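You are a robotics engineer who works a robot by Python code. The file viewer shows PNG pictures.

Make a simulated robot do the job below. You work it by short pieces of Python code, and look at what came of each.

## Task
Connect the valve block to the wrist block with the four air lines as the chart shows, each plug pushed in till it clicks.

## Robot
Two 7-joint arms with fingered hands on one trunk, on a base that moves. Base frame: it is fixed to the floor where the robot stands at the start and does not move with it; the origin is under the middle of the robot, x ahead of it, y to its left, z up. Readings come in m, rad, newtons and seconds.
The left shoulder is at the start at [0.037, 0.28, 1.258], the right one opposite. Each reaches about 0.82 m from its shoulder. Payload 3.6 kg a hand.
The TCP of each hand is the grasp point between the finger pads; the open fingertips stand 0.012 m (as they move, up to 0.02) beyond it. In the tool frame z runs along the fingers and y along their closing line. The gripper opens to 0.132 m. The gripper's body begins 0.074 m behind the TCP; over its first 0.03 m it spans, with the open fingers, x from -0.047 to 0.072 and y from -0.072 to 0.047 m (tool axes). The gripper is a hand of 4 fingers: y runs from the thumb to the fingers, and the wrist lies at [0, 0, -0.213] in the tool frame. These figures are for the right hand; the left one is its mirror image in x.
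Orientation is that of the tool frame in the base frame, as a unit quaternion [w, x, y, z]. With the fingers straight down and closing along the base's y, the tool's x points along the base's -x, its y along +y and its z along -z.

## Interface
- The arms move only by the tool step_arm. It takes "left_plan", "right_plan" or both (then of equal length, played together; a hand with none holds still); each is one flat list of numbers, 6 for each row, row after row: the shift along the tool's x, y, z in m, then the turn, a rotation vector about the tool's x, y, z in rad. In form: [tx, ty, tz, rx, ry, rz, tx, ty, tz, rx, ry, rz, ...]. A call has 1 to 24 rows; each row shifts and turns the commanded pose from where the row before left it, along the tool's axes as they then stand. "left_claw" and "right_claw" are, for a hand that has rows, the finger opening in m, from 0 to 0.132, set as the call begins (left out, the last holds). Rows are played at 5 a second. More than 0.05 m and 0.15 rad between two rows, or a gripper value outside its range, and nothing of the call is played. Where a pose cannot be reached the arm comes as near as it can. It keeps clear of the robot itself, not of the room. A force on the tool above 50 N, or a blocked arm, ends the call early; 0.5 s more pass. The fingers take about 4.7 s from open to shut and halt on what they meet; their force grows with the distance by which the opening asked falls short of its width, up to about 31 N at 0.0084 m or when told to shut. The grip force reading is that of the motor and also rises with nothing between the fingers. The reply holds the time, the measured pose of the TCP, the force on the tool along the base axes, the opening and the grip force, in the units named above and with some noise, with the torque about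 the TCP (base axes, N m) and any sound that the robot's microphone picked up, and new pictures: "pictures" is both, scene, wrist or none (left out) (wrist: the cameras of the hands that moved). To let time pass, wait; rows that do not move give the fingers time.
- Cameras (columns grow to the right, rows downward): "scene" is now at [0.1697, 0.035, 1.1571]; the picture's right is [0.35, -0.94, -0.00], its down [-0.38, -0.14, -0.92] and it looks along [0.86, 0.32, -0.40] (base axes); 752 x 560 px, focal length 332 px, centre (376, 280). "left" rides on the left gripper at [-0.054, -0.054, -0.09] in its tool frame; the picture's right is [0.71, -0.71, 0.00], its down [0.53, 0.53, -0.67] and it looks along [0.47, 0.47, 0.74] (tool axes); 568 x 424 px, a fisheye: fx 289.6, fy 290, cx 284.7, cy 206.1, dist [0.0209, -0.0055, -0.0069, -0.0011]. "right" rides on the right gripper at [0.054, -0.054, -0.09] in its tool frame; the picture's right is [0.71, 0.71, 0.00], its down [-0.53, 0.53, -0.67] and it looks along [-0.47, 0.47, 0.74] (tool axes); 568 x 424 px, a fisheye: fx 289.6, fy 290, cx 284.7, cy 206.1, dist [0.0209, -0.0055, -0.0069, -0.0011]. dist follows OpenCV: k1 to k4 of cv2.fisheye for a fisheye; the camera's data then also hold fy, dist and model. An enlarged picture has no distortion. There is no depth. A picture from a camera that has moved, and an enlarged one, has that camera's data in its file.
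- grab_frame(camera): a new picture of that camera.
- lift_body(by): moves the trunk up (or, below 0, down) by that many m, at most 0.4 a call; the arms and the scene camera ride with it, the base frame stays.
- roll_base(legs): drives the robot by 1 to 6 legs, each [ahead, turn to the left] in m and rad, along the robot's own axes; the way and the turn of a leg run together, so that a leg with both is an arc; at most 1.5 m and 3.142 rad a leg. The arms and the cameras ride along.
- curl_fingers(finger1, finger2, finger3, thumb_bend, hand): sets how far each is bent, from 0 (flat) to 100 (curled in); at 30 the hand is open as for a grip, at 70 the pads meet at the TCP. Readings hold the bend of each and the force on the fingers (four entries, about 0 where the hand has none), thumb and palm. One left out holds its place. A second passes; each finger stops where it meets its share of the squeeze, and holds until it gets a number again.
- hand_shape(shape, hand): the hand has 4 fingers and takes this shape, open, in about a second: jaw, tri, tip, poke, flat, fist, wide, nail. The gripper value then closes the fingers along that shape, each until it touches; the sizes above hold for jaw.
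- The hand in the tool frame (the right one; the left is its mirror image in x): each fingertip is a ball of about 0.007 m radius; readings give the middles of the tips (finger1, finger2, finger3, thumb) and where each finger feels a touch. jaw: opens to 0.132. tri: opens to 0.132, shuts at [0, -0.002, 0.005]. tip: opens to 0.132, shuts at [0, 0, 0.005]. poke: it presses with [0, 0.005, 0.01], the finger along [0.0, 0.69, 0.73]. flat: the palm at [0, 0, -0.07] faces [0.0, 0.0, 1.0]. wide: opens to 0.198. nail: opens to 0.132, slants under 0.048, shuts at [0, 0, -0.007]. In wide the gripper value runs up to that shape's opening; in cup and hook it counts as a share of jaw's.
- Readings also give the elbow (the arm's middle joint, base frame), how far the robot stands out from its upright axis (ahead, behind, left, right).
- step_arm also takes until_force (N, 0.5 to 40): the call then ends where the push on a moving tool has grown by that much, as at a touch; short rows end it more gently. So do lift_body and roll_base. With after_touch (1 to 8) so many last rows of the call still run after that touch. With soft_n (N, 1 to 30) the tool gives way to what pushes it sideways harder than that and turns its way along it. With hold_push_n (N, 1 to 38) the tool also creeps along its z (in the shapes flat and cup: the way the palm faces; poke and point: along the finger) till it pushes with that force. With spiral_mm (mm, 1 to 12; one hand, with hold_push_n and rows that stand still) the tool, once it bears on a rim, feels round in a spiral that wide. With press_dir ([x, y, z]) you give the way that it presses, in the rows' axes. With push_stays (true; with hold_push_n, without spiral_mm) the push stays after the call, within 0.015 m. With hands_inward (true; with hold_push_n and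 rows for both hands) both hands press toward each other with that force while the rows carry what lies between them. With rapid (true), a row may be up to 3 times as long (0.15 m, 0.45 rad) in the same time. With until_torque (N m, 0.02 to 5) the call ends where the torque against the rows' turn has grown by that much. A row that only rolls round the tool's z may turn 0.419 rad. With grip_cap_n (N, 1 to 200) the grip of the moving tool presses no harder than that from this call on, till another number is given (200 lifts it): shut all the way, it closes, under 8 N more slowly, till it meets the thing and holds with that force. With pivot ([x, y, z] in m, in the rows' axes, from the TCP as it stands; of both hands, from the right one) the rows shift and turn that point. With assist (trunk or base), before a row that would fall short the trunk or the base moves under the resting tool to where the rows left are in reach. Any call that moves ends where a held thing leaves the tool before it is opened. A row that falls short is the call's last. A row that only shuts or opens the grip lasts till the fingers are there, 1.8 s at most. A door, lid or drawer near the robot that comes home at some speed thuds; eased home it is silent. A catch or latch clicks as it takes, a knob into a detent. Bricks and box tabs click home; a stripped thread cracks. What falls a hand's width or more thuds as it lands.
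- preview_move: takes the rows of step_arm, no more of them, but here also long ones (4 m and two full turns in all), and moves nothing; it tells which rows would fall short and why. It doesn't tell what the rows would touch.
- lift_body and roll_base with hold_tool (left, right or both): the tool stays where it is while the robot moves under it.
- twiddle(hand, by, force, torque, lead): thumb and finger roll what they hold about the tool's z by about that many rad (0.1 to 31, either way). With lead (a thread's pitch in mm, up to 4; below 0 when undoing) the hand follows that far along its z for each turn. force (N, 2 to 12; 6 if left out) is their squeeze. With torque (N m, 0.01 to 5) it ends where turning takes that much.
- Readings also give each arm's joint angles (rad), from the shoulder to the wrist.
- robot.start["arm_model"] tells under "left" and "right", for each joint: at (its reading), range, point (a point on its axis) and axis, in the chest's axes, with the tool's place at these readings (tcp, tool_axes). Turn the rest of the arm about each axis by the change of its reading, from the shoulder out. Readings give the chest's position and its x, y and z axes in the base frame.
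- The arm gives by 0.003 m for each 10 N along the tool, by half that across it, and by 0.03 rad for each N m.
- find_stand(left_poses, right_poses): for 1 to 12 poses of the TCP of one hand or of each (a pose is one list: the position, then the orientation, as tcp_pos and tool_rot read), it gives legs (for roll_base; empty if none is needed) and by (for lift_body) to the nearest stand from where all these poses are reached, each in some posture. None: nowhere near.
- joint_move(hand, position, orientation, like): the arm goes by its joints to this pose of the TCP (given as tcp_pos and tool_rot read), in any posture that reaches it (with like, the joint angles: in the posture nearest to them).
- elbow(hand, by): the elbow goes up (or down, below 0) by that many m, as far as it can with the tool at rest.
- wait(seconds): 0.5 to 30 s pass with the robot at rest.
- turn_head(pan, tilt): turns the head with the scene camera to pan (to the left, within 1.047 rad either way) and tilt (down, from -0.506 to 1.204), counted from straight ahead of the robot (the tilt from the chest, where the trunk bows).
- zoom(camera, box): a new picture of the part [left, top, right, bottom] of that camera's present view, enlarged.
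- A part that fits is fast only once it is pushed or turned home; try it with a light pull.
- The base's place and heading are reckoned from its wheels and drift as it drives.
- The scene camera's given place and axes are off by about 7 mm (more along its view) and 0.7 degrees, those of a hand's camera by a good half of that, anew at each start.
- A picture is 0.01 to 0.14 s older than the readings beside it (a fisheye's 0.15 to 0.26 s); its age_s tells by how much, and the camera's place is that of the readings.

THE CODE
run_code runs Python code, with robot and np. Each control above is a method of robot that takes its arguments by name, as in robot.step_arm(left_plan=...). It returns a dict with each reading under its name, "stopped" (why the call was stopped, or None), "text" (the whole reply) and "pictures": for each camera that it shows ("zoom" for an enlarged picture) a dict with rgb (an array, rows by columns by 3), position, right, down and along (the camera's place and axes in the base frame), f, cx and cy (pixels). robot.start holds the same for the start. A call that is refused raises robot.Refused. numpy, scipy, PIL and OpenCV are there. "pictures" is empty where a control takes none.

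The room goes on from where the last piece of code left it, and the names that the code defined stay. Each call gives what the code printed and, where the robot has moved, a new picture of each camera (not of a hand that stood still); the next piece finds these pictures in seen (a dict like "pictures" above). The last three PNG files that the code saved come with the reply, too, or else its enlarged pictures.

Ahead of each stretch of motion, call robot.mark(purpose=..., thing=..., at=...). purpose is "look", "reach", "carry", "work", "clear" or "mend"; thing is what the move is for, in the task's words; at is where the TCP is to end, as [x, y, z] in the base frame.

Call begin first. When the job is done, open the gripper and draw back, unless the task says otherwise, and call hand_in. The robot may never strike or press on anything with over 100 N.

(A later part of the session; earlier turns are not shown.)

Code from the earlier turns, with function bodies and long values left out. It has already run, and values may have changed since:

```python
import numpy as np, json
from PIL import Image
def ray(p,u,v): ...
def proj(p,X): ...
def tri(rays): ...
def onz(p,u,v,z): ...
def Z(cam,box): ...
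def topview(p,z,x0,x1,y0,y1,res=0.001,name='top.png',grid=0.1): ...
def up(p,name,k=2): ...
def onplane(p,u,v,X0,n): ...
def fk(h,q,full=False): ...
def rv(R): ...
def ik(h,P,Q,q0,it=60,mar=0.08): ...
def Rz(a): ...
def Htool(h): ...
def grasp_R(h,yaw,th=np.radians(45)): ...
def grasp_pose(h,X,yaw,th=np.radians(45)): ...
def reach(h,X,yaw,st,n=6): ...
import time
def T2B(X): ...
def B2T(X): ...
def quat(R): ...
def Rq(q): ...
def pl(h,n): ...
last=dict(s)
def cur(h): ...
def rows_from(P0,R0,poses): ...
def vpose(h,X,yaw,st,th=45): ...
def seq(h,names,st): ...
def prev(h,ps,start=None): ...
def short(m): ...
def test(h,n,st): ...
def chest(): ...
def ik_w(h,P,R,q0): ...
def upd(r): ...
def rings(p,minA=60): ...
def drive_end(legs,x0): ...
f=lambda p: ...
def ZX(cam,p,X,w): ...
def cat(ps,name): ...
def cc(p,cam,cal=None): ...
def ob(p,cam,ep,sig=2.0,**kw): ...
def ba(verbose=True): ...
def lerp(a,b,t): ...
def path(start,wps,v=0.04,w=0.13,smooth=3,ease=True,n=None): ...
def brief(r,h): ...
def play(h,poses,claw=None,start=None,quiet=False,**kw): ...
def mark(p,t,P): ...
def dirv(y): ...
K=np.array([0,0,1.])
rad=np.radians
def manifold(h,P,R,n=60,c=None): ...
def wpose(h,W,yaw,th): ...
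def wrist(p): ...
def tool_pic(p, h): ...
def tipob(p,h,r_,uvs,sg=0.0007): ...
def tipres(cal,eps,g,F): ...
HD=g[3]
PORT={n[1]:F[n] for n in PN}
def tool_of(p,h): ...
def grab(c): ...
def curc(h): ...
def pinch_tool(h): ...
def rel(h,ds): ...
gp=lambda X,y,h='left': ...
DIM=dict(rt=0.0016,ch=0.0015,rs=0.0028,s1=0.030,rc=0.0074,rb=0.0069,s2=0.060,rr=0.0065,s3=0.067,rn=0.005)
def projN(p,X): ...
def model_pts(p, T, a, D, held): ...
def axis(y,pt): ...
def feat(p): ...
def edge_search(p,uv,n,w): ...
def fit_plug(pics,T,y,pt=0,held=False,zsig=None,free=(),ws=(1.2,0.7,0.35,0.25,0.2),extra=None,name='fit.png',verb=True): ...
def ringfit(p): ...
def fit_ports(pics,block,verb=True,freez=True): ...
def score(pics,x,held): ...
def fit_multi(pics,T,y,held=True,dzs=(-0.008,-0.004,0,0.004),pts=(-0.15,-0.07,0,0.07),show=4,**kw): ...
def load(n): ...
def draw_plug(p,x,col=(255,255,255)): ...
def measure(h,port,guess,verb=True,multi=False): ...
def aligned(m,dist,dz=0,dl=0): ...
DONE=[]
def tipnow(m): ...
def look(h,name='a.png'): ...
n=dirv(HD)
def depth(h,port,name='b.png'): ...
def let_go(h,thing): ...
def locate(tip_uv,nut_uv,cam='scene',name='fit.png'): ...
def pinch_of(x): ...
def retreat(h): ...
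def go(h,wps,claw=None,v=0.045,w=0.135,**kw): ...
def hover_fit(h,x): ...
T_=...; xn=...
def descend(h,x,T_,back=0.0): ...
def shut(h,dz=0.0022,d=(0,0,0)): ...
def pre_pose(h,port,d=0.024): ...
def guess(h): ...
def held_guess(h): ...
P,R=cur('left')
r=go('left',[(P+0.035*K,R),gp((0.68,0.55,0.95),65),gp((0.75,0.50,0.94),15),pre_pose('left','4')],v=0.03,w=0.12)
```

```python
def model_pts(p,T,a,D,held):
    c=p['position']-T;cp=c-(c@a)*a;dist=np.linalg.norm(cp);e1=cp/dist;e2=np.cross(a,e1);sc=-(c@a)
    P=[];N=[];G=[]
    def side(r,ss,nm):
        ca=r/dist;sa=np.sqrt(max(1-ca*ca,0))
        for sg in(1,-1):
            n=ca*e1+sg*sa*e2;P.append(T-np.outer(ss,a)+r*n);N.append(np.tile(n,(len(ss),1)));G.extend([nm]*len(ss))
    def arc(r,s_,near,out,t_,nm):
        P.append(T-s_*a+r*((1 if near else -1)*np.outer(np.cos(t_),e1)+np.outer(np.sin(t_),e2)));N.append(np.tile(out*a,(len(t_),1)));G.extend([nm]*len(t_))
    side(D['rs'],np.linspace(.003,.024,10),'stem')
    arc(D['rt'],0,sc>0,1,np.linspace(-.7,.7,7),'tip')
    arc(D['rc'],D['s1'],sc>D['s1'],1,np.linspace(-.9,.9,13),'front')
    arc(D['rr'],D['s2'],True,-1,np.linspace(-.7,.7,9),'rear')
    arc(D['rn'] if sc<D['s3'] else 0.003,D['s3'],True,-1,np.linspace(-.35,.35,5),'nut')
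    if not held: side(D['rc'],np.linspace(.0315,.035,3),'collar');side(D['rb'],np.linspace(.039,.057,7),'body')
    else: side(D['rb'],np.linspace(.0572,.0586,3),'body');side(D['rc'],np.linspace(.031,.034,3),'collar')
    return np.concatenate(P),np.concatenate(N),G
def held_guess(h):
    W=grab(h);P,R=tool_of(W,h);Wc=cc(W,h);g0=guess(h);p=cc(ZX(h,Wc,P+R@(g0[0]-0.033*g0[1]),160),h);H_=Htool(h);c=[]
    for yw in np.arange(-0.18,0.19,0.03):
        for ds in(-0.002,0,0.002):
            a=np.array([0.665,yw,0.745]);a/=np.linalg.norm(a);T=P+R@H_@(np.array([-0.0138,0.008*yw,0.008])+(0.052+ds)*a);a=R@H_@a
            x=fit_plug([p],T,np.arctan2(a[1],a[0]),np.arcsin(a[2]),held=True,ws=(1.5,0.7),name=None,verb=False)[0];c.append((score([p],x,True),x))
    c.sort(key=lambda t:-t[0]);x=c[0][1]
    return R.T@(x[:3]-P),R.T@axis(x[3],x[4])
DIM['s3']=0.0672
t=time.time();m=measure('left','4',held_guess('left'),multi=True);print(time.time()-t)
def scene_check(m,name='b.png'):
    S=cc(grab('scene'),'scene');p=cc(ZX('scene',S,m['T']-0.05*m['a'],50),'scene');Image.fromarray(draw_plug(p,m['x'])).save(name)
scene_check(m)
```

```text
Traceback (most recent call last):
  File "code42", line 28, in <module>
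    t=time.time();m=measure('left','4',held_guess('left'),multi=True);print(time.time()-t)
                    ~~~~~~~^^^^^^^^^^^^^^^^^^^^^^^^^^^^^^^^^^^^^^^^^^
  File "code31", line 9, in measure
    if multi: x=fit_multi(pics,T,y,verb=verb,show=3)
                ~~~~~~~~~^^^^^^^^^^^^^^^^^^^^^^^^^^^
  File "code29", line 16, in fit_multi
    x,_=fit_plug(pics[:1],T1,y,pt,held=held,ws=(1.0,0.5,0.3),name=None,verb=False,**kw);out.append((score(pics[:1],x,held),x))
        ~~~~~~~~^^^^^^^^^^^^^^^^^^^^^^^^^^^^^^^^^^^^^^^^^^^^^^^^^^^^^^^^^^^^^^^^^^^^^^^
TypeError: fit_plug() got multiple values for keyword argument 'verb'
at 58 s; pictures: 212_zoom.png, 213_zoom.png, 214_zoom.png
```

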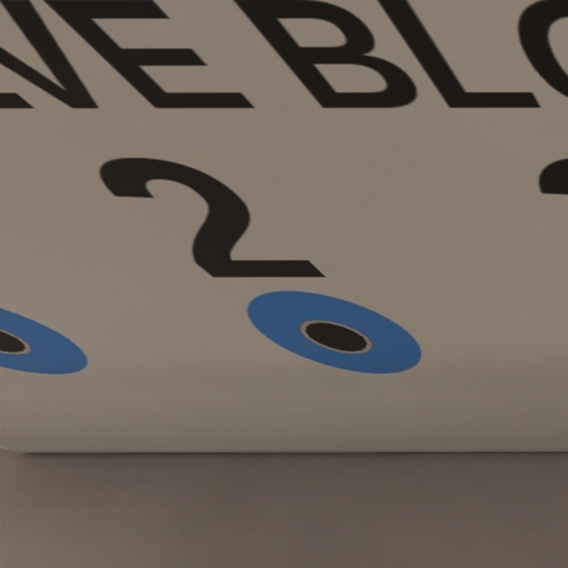

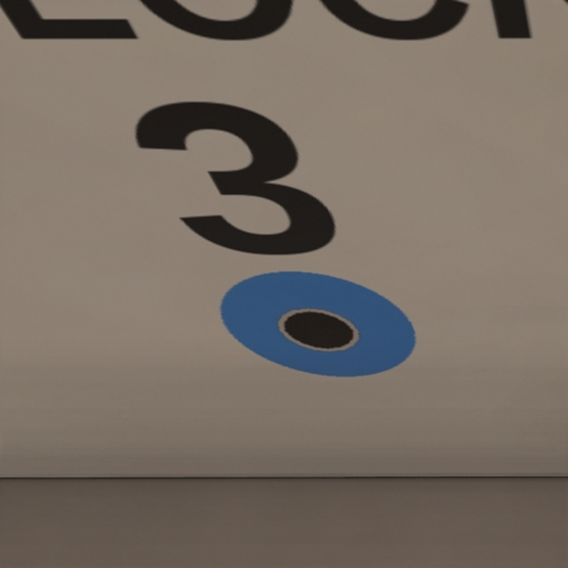

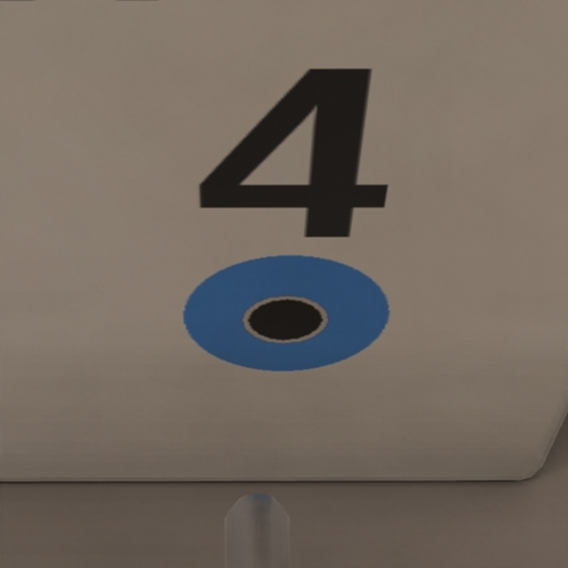

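```python
def fit_multi(pics,T,y,held=True,dzs=(-0.003,0,0.003),pts=(-0.08,0,0.08),show=4,verb=True):
    c=pics[0]['position'];out=[]
    for dz in dzs:
        for pt in pts:
            T1=c+(T-c)*(T[2]+dz+0.05*pt-c[2])/(T[2]-c[2])
            x,_=fit_plug(pics[:1],T1,y,pt,held=held,ws=(1.0,0.5,0.3),name=None,verb=False);out.append((score(pics,x,held),x))
    out.sort(key=lambda t:-t[0])
    for sc,x in out[:show]:print('    cand',round(sc,1),x)
    x=out[0][1];return fit_plug(pics,x[:3],x[3],x[4],held=held,ws=(0.4,0.25,0.15),verb=verb)[0]
t=time.time();m=measure('left','4',held_guess('left'),multi=True);print(time.time()-t)
def scene_check(m,name='b.png'):
    S=cc(grab('scene'),'scene');p=cc(ZX('scene',S,m['T']-0.05*m['a'],50),'scene');Image.fromarray(draw_plug(p,m['x'])).save(name)
scene_check(m)
```

```text
cand 55.0 [0.8483 0.5129 0.9266 0.1689 0.0357]
    cand 54.2 [0.8483 0.513  0.9267 0.1732 0.045 ]
    cand 53.3 [0.8482 0.5129 0.9268 0.1725 0.0348]
   {'stem': (18, -0.0), 'tip': (7, -0.2), 'front': (12, -0.0), 'rear': (7, -0.5), 'nut': (5, 0.2), 'body': (3, 0.4), 'collar': (5, 0.0)}
   {'stem': (17, 0.1), 'tip': (7, 0.3), 'front': (11, -0.1), 'rear': (0, -0.1), 'nut': (0, -0.1), 'body': (0, -0.7), 'collar': (5, 0.2)}
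   {'stem': (0, 0.1), 'tip': (0, 0.0), 'front': (10, -0.0), 'rear': (8, -0.3), 'nut': (5, 0.7), 'body': (3, 1.0), 'collar': (5, 0.1)}
ports ['2', '3', '4'] [0.8696 0.5134 0.9203 0.1659 0.0104] d [-0.0006 -0.0007  0.0001] rms 0.46 ring 10.448
tip-port mm [-21.11   2.97   6.2 ] yaw 0.0077 pitch 0.0369  in tool [0.0232 0.0013 0.0432] [0.7023 0.0076 0.7118]
7.611376047134399
at 58 s; pictures: fit.png, b.png
```

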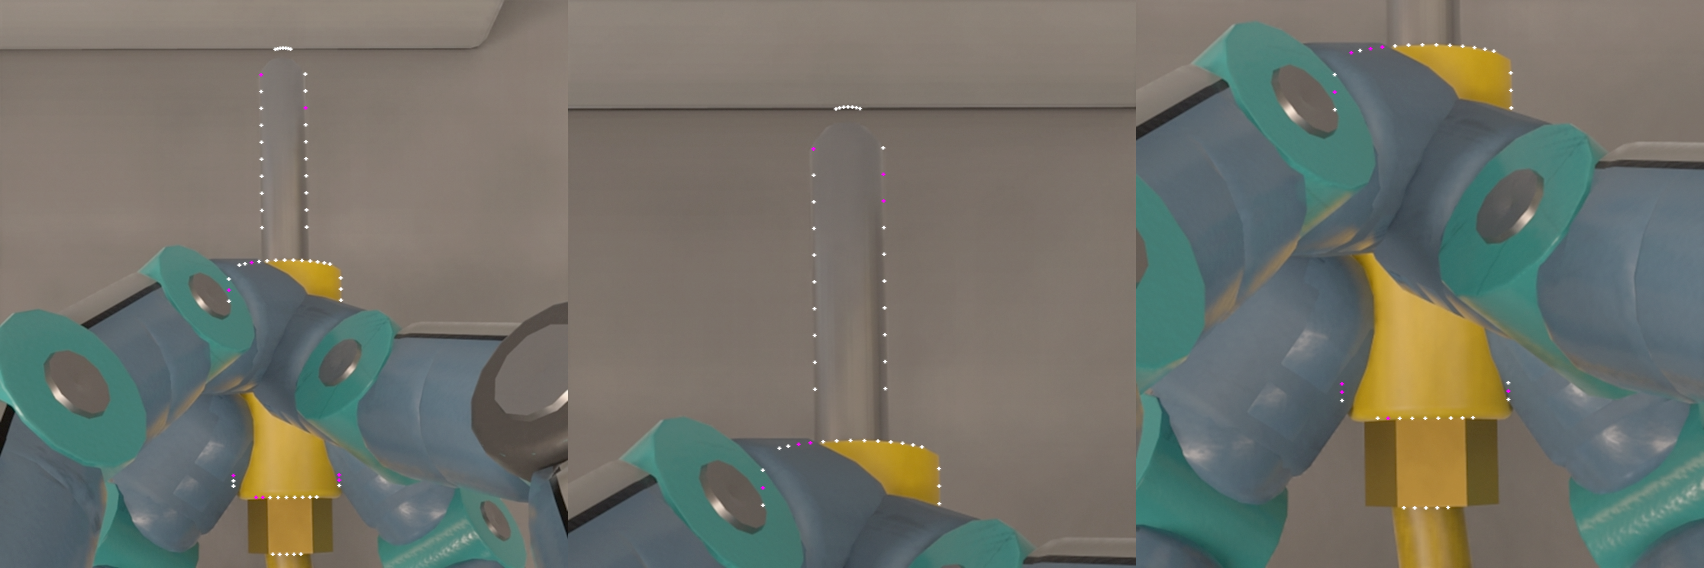

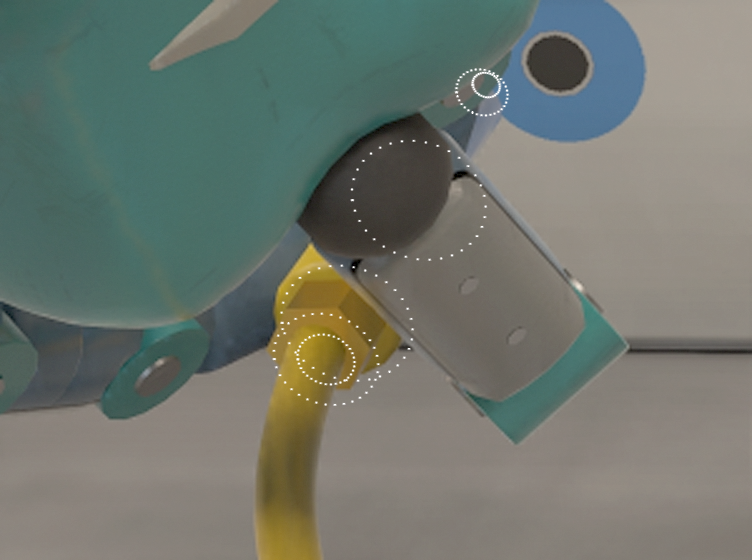

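```python
def refit(m,tip=None,rear=None):
    pics=m['pics'];x=m['x']
    def ex(x):
        o=[]
        for uv,p,g_ in((tip,pics[1],'tip'),(rear,pics[2],'rear')):
            if uv is not None:
                P,N,G=model_pts(p,x[:3],axis(x[3],x[4]),DIM,True);P=P[np.array(G)==g_];o+=list((projN(p,P[len(P)//2])-uv)*[0.1,0.3])*120
        return o
    x=fit_plug(pics,x[:3],x[3],x[4],held=True,ws=(0.6,0.4,0.3),extra=ex,verb=False,name=None)[0]
    x=fit_plug(pics,x[:3],x[3],x[4],held=True,ws=(0.25,0.2,0.15))[0]
    a=axis(x[3],x[4]);P,R,h=m['P'],m['R'],m['h'];m.update(T=x[:3],a=a,x=x,g=(R.T@(x[:3]-P),R.T@a))
    print('tip-port mm',(Rz(-HD)@(x[:3]-m['X'])*1000).round(2),'yaw',round(x[3]-HD,4),'pitch',round(x[4],4),' in tool',Htool(h).T@m['g'][0],Htool(h).T@m['g'][1]);scene_check(m)
refit(m,tip=(279,122))
```

```text
{'stem': (19, -0.0), 'tip': (7, 0.0), 'front': (12, -0.0), 'rear': (7, -1.0), 'nut': (5, -0.1), 'body': (1, 1.4), 'collar': (5, 0.3)}
   {'stem': (17, 0.1), 'tip': (7, 0.0), 'front': (10, -0.0), 'rear': (0, -0.1), 'nut': (0, -0.1), 'body': (0, -0.9), 'collar': (4, 0.4)}
   {'stem': (0, -0.1), 'tip': (0, 0.0), 'front': (10, -0.0), 'rear': (6, -0.6), 'nut': (5, 0.2), 'body': (2, 0.3), 'collar': (4, 0.3)}
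tip-port mm [-21.31   3.02   3.5 ] yaw 0.013 pitch -0.0231  in tool [0.0211 0.0014 0.0448] [0.6583 0.0131 0.7526]
at 58 s; pictures: fit.png, b.png
```

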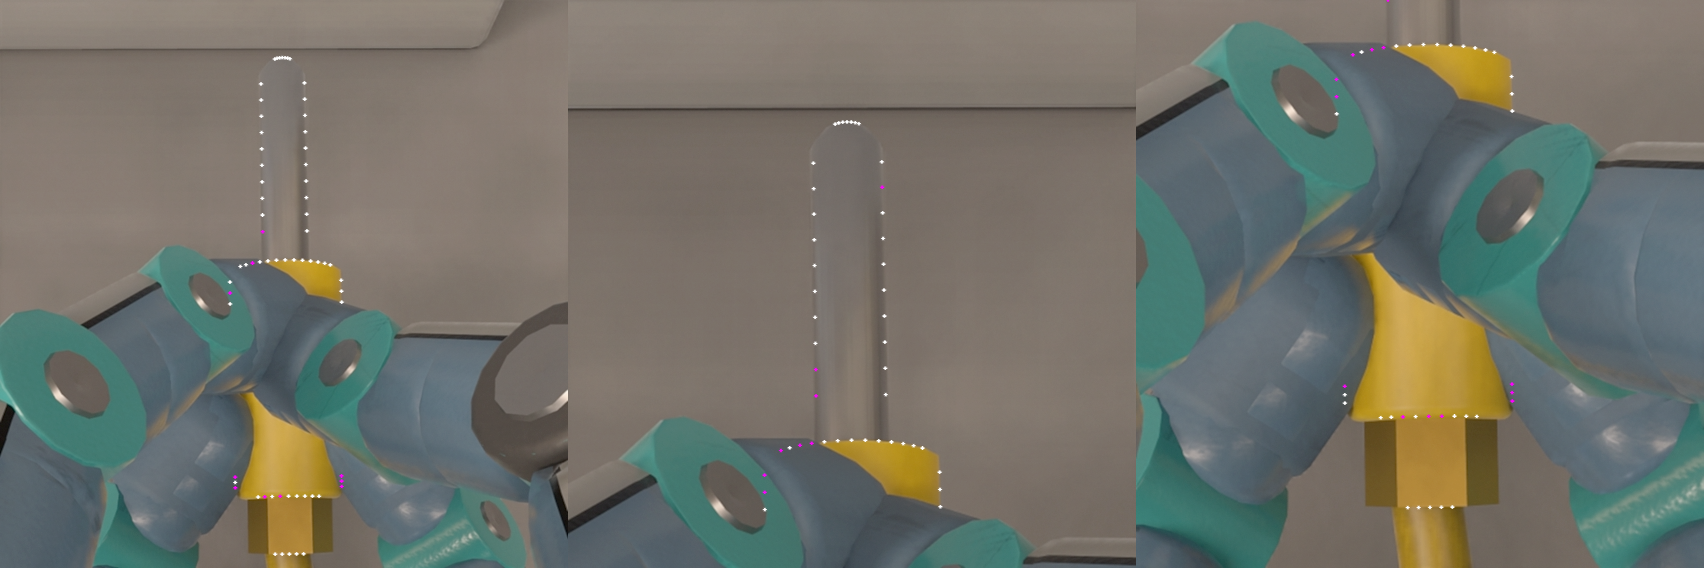

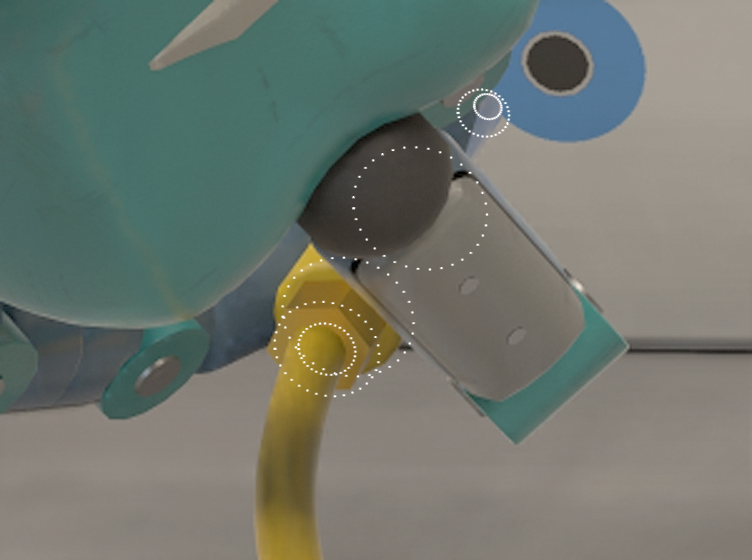

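```python
def reprt(m,port):
    h=m['h'];W=grab(h);P,R=tool_of(W,h);Wc=cc(W,h)
    names='1234' if port in '1234' else 'ABCD';i=names.index(port)
    pz=[cc(ZX(h,Wc,PORT[n_],92),h) for n_ in names[max(0,i-2):i+3] if n_ not in DONE]
    X,hd=fit_ports(pz,port);m.update(P=P,R=R,X=X,T=P+R@m['g'][0],a=R@m['g'][1],pz=pz)
    m['x']=np.r_[m['T'],np.arctan2(m['a'][1],m['a'][0]),np.arcsin(m['a'][2])]
    e=Rz(-HD)@(m['T']-X)*1000;print('tip-port mm',e.round(2),m['x'][3]-HD,m['x'][4])
    p=cc(ZX(h,Wc,m['T']-0.008*m['a'],95),h);S=cc(grab('scene'),'scene');q=cc(ZX('scene',S,m['T']-0.03*m['a'],50),'scene')
    cat([draw_plug(p,m['x']),draw_plug(q,m['x'])],'b.png');return e
def line_up(m,port,d=0.008):
    ps=path((m['P'],m['R']),[aligned(m,d+0.003),aligned(m,d)],v=0.005,w=0.04,smooth=1)
    play(m['h'],ps,start=(m['P'],m['R']),quiet=True);return reprt(m,port)
def feed(m):
    ps=[aligned(m,d/1000) for d in (5,2.5,0.5,-1,-2.5,-4,-6,-8,-10,-12)]
    r=play(m['h'],ps,start=(m['P'],m['R']),until_force=5);print(tipnow(m));look(m['h']);return r
mark('work','push second yellow plug into port 4',aligned(m,-0.030)[0])
e=line_up(m,'4')
if np.abs(e[1:]).max()<2.5: r=feed(m)
```

```text
ports ['2', '3', '4'] [0.8677 0.5137 0.9213 0.1656 0.0104] d [-0.0026 -0.0004  0.001 ] rms 13.48 ring 10.439
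tip-port mm [-7.62  0.16 -1.38] 0.0016624510671063297 -0.0031379047199680565
stopped: None t 61.8
  tcp_pos [0.8326, 0.5074, 0.9342] | force [-2.7, 0.0, -1.4] | ft_torque [0.03, 0.04, 0.06] | width 0.008 | grasp_force 31.2 | bend [70.0, 66.0, 66.0, 73.0] | finger forces [0.0, 25.7, 26.1, 0.0, 0.0, 0.0] | fingertips [[-0.0062, -0.0005, 0.0058], [0.0003, 0.0147, 0.0038], [0.0141, -0.0005, 0.004], [-0.0001, -0.0018, 0.0021]] | joint angles [1.475, 0.972, -2.075, 1.669, -2.707, 0.885, 1.342]
  * left_touch : [None, [0.0036, 0.0132, 0.0065], [0.012, 0.0026, 0.0071], None]
  * left joints allow a turn about the tool's z of : [4.712, -2.443]
[12.6 -1.6 -1. ]
at 62 s; pictures: scene, left, b.png, a.png
```

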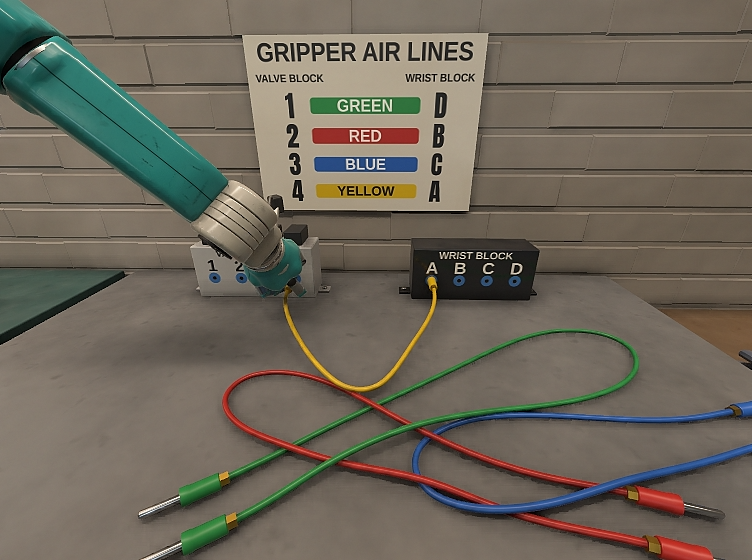

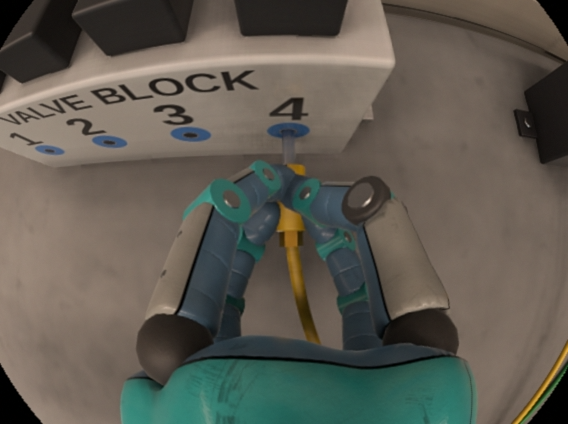

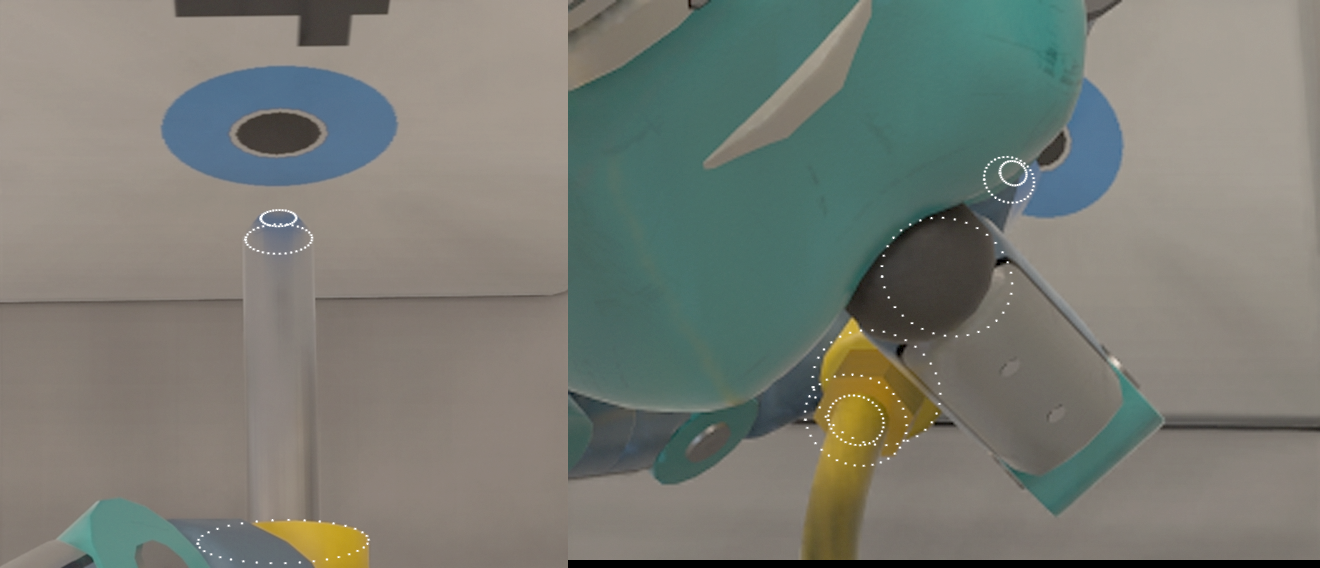

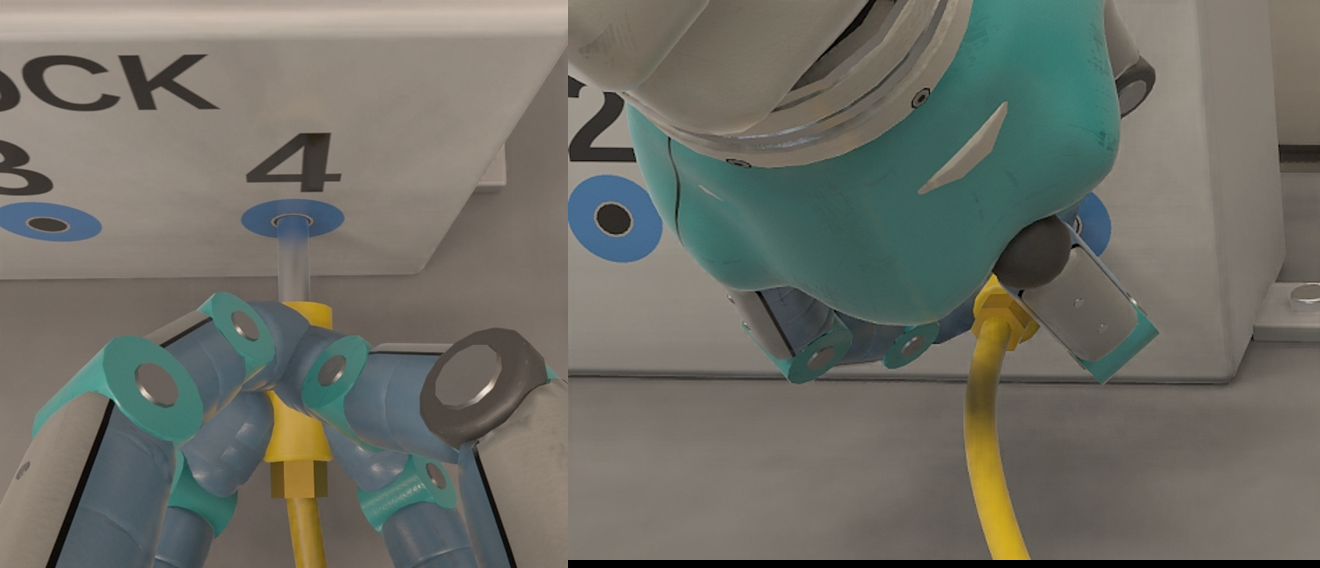

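```python
def push(m,port,total=0.0265,lat=0.0,up=0.0):
    h=m['h'];n=dirv(HD);l=np.cross(K,n)
    ds=np.r_[np.arange(0.003,0.0121,0.003),np.linspace(0.014,total,9)]
    r=play(h,rel(h,[n*d+(l*lat+K*up)*d/total for d in ds]),until_force=27);print(tipnow(m));depth(h,port);return r
r=push(m,'4',lat=0.001)
```

```text
stopped: None t 64.8
  tcp_pos [0.8517, 0.509, 0.9332] | force [-15.4, -2.2, -0.6] | ft_torque [-0.02, 0.17, 0.05] | width 0.0078 | grasp_force 30.8 | bend [70.0, 66.0, 66.0, 73.0] | finger forces [0.0, 29.7, 29.8, 0.0, 0.1, 0.0] | fingertips [[-0.0062, -0.0005, 0.0058], [0.0002, 0.0141, 0.0042], [0.0141, -0.0005, 0.004], [-0.0002, -0.0012, 0.0025]] | joint angles [1.47, 0.949, -2.068, 1.569, -2.656, 0.808, 1.285]
  * left_touch : [None, [0.0032, 0.0137, 0.0072], [0.0123, 0.003, 0.0082], None]
  * left joints allow a turn about the tool's z of : [4.712, -2.618]
  * heard : snap
[32.5 -1.3 -1. ]
at 65 s; pictures: scene, left, b.png
```

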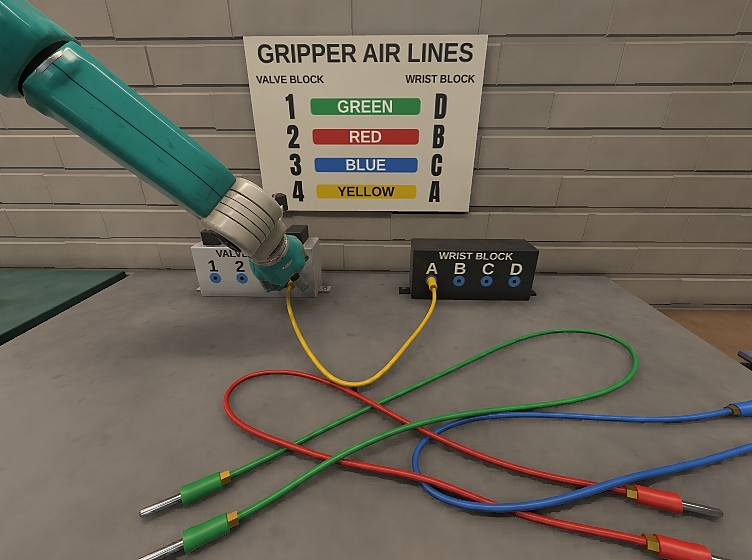

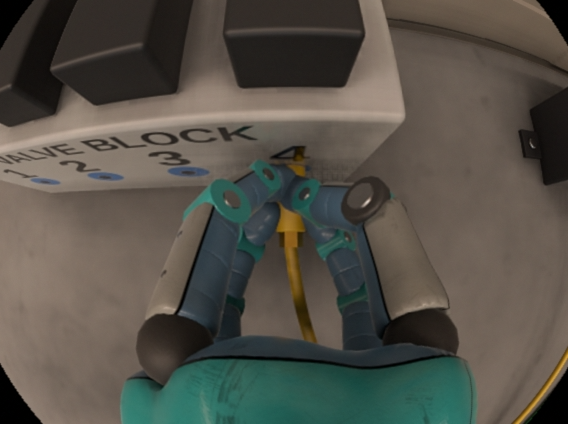

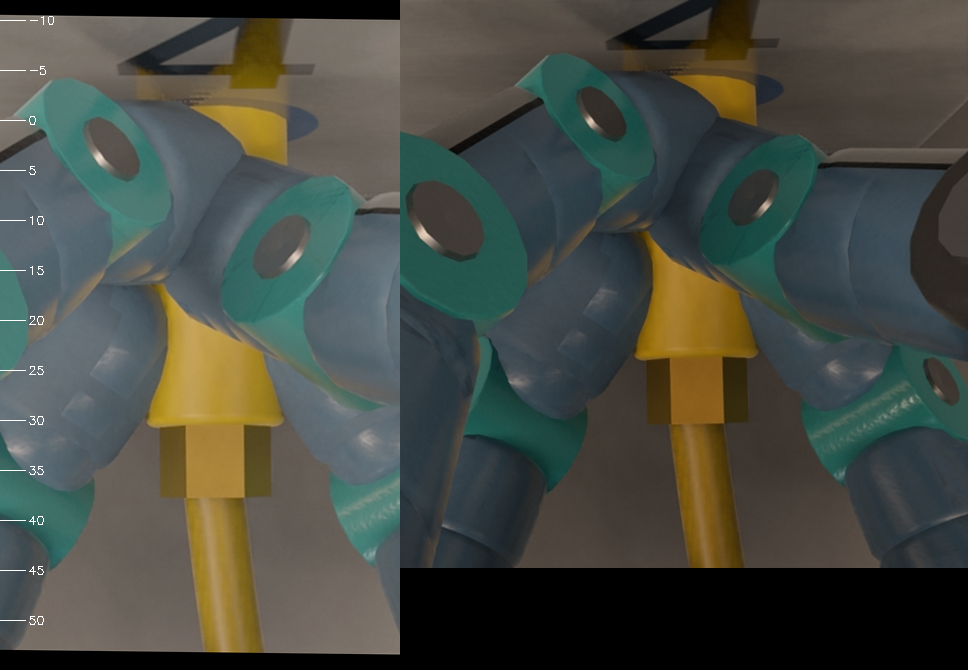

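```python
def tug(m,port,k=0.00048):
    h=m['h'];n=dirv(HD);f=np.array(last[h+'_force'])@n;D=(6-f)*k;P0=cur(h)[0]
    r=play(h,rel(h,[-n*D*t_ for t_ in(.35,.65,.85,1,1,1)]));depth(h,port)
    f=np.array(r[h+'_mean force'])@n;mv=(cur(h)[0]-P0)@n;print('pull',f,'moved',mv)
    return f>4.2 and mv>-0.003
def let_go(h,thing):
    P,R=cur(h);mark('clear',thing,P-0.03*dirv(HD)+0.035*K)
    r=upd(robot.curl_fingers(finger1=69,thumb_bend=69,finger2=59,finger3=59,hand=h));brief(r,h)
if tug(m,'4'):
    let_go('left','yellow plug in port 4');DONE.append('4')
topview(cc(grab('scene'),'scene'),0.886,0.35,1.0,-0.25,0.85);
```

```text
stopped: None t 66.1
  tcp_pos [0.8514, 0.509, 0.9331] | force [2.6, -1.9, -2.3] | ft_torque [-0.03, -0.04, -0.03] | width 0.0078 | grasp_force 31.1 | bend [70.0, 66.0, 66.0, 73.0] | finger forces [0.0, 31.6, 32.4, 0.0, 0.0, 0.0] | fingertips [[-0.0062, -0.0005, 0.0058], [0.0002, 0.0141, 0.0042], [0.0141, -0.0005, 0.004], [-0.0002, -0.0012, 0.0025]] | joint angles [1.463, 0.956, -2.059, 1.588, -2.684, 0.833, 1.3]
  * left_mean force : [2.13, -1.27, -1.55]
  * left_touch : [None, [0.0031, 0.0129, 0.0067], [0.011, 0.0032, 0.0078], None]
  * left joints allow a turn about the tool's z of : [4.712, -2.443]
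pull 1.8954239001650137 moved -0.0002960159065879957
at 66 s; pictures: scene, b.png, top.png
```

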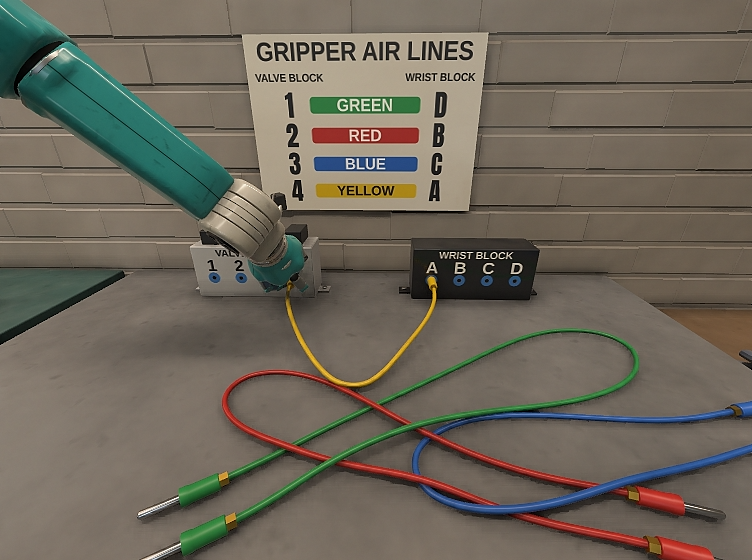

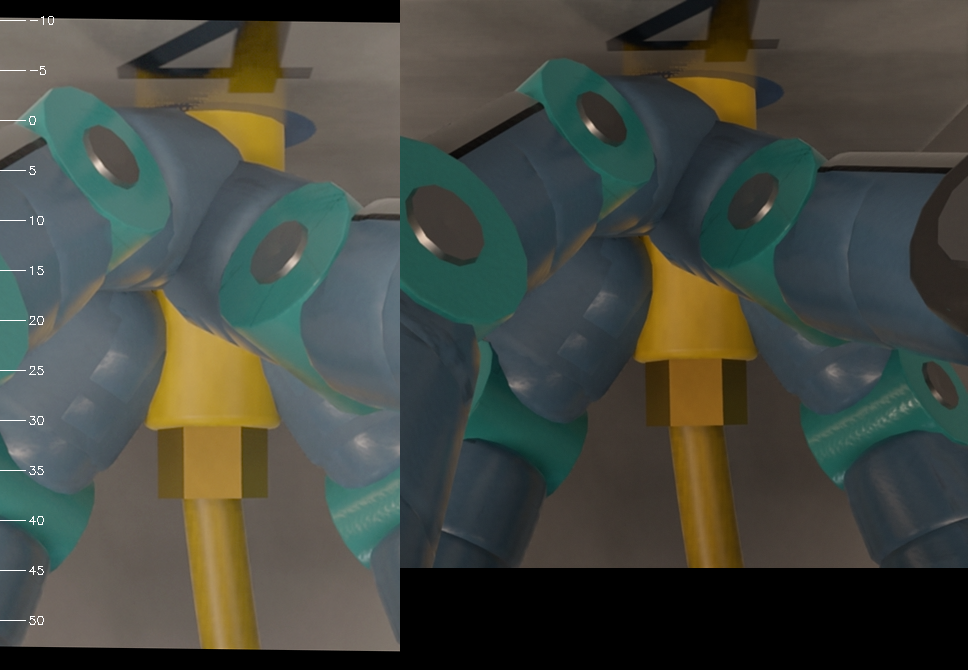

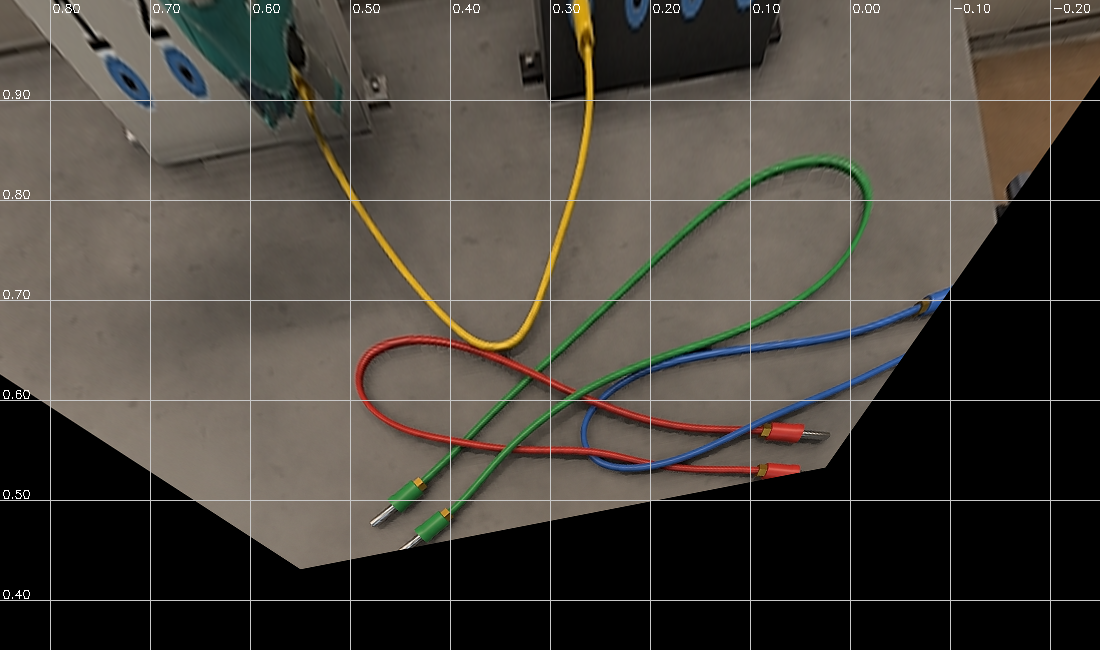

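```python
r=play('left',rel('left',[-n*0.0015,-n*0.003,-n*0.003,-n*0.003]));depth('left','4')
if np.array(r['left_mean force'])@n>4:
    let_go('left','yellow plug in port 4');DONE.append('4')
xg=locate((139,516),(224,479))
X=pinch_of(xg);y=xg[3]
w1=retreat('left')+[gp((0.70,0.53,0.975),55),gp(X+[0.05,0.02,0.055],115),grasp_pose('left',X+0.03*K,y)]
w2=[grasp_pose('left',X,y),grasp_pose('left',X+0.02*K,y),gp((0.54,0.54,0.912),105),gp((0.64,0.62,0.92),60),gp((0.72,0.64,0.925),15),pre_pose('left','1'),grasp_pose('left',PORT['1']-0.01*n,HD)]
print(prev('left',path(cur('left'),w1)[1::2]+w1[-1:]+w2))
```

```text
stopped: None t 67.0
  tcp_pos [0.8515, 0.5104, 0.9335] | force [7.3, -0.9, -2.7] | ft_torque [-0.05, -0.08, -0.04] | width 0.0079 | grasp_force 30.9 | bend [70.0, 66.0, 66.0, 73.0] | finger forces [0.0, 33.0, 33.9, 0.1, 0.0, 0.0] | fingertips [[-0.0053, -0.0004, 0.0049], [0.0002, 0.0141, 0.0042], [0.0141, -0.0005, 0.004], [-0.0002, -0.0012, 0.0025]] | joint angles [1.461, 0.96, -2.058, 1.597, -2.695, 0.84, 1.306]
  * left_mean force : [7.72, -0.72, -2.75]
  * left_touch : [None, [0.0031, 0.0125, 0.0075], [0.0124, 0.0027, 0.0087], None]
  * left joints allow a turn about the tool's z of : [4.712, -2.443]
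stopped: None t 68.3
  tcp_pos [0.8467, 0.5106, 0.9337] | force [0.1, -0.5, 0.3] | ft_torque [-0.01, 0.03, -0.02] | width 0.0001 | grasp_force 0.0 | bend [68.0, 59.0, 58.0, 68.0] | finger forces [0.1, 0.1, 0.0, 0.1, 0.0, 0.0] | fingertips [[-0.0089, 0.0003, 0.0057], [0.0004, 0.025, 0.0053], [0.0263, -0.0007, 0.0052], [0.0002, -0.0079, 0.0042]] | joint angles [1.464, 0.963, -2.059, 1.607, -2.688, 0.845, 1.306]
  * left_mean force : [2.31, -0.24, -0.39]
   {'stem': (14, -0.1), 'tip': (3, 1.3), 'front': (13, -0.0), 'rear': (9, 0.3), 'nut': (5, 0.8), 'collar': (6, 0.3), 'body': (14, 0.2)}
plug [ 0.4735  0.4763  0.8879  2.2786 -0.0017] yaw deg 130.5568936381136
None
at 68 s; pictures: scene, left, b.png, fit.png
```

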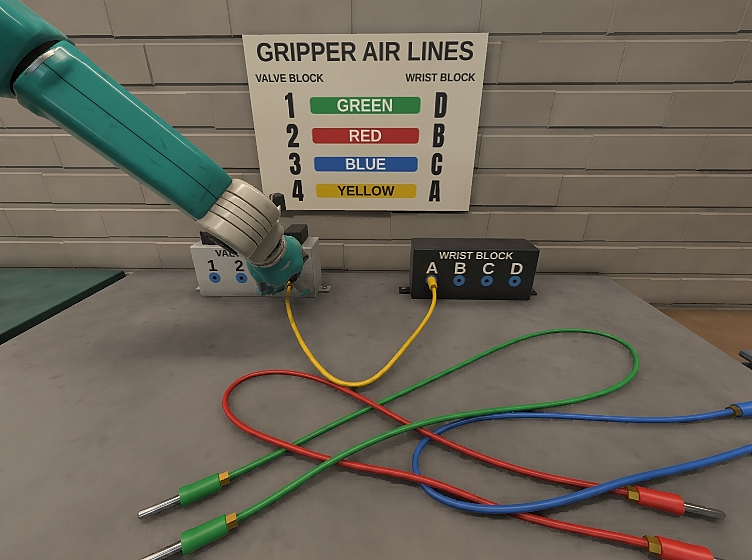

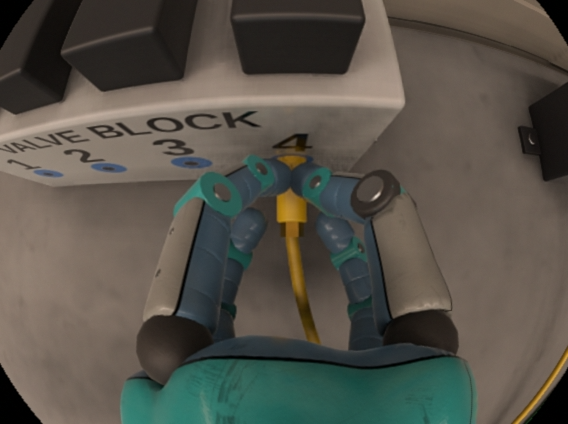

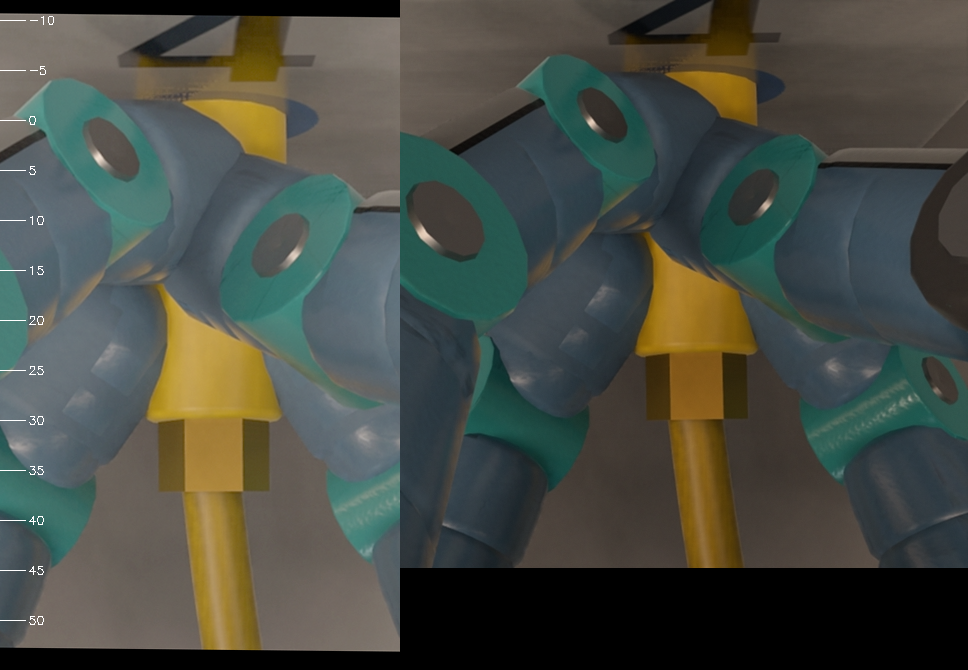

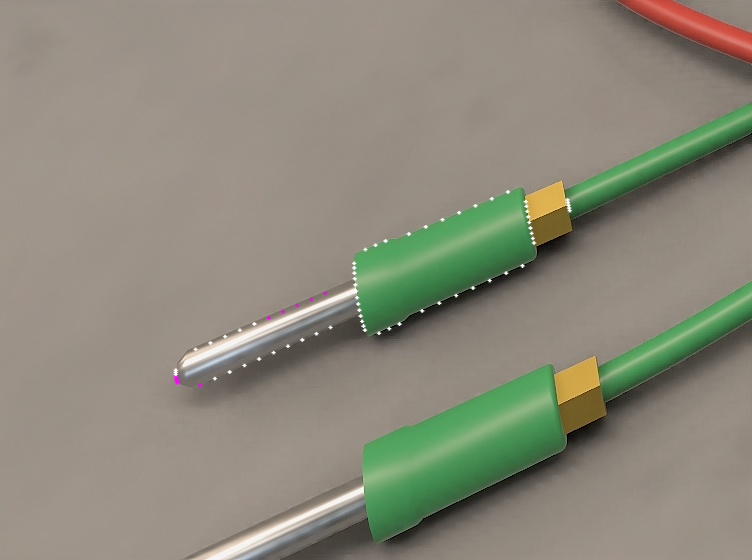

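```python
mark('reach','green air line plug',grasp_pose('left',X,y)[0])
r=go('left',w1,claw=0.040)
if r: xg,T_=hover_fit('left',xg);print(Rz(-y)@(T_[0]-w1[-1][0]),Rz(-y)@(cur('left')[0]-w1[-1][0]))
```

```text
19 rows None
stopped: None t 72.5
  tcp_pos [0.5022, 0.4413, 0.9307] | force [0.8, 0.3, -0.2] | ft_torque [0.01, 0.01, 0.01] | width 0.0403 | grasp_force 0.1 | bend [58.0, 58.0, 58.0, 57.0] | finger forces [0.0, 0.0, 0.1, 0.0, 0.0, 0.0] | fingertips [[-0.0263, 0.0001, 0.0054], [0.0005, 0.0263, 0.0045], [0.0263, -0.0007, 0.0052], [-0.0007, -0.0262, 0.0052]] | joint angles [1.426, 0.689, -1.82, 1.796, -1.239, 1.628, 2.983]
  * left joints allow a turn about the tool's z of : [5.934, 0.0]
   {'stem': (10, 0.2), 'tip': (7, 0.2), 'front': (13, -0.3), 'rear': (9, -0.1), 'nut': (5, -0.6), 'collar': (3, 0.4), 'body': (14, 0.5)}
plug [ 0.4711  0.4758  0.8867  2.2818 -0.0323] moved by [-0.0024 -0.0005 -0.0011  0.0031]
[ 0.0003 -0.0001  0.0016] [ 0.0004  0.0009 -0.0007]
at 73 s; pictures: scene, left, fit.png
```

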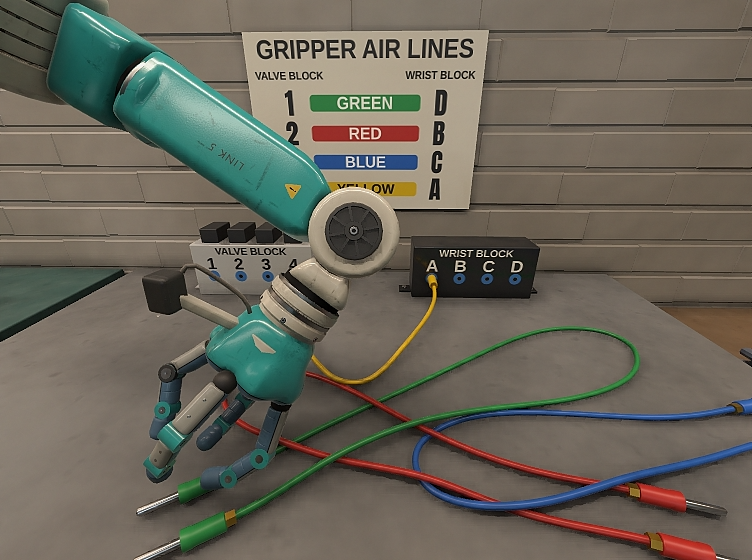

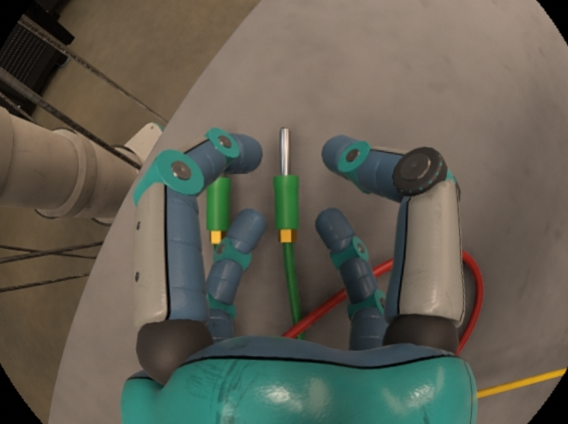

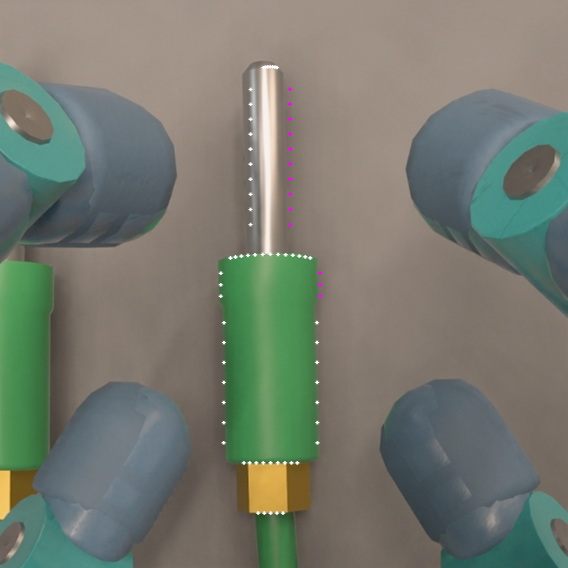

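```python
xx=xg.copy();Xp=pinch_of(xg);xx[3]=y;xx[:2]=(Xp+0.052*dirv(y))[:2]
r=descend('left',xx,T_,back=0.001)
```

```text
stopped: stopped in row 7 (left hand): the force on the tool changed by as much as was asked; the commanded pose now lies on the row's line, as far along as the tool got t 74.7
  tcp_pos [0.5006, 0.4398, 0.9027] | force [1.1, 0.1, 0.6] | ft_torque [0.03, -0.03, -0.01] | width 0.0318 | grasp_force 0.1 | bend [60.0, 61.0, 61.0, 60.0] | finger forces [0.0, 0.0, 0.9, 0.0, 0.1, 0.0] | fingertips [[-0.0236, -0.0007, 0.0056], [-0.0003, 0.0233, 0.005], [0.022, -0.0002, 0.0053], [-0.0001, -0.0233, 0.0051]] | joint angles [1.375, 0.646, -1.841, 1.731, -1.274, 1.6, 2.953]
  * left_touch : [None, None, [0.0284, 0.0042, 0.0089], None]
  * left joints allow a turn about the tool's z of : [5.934, 0.0]
  * stopped in row 7 (left hand) : the force on the tool changed by as much as was asked; the commanded pose now lies on the row's line, as far along as the tool got
tool-goal mm [-1.4 -1.1  2.5]
at 75 s; pictures: scene, left, a.png
```

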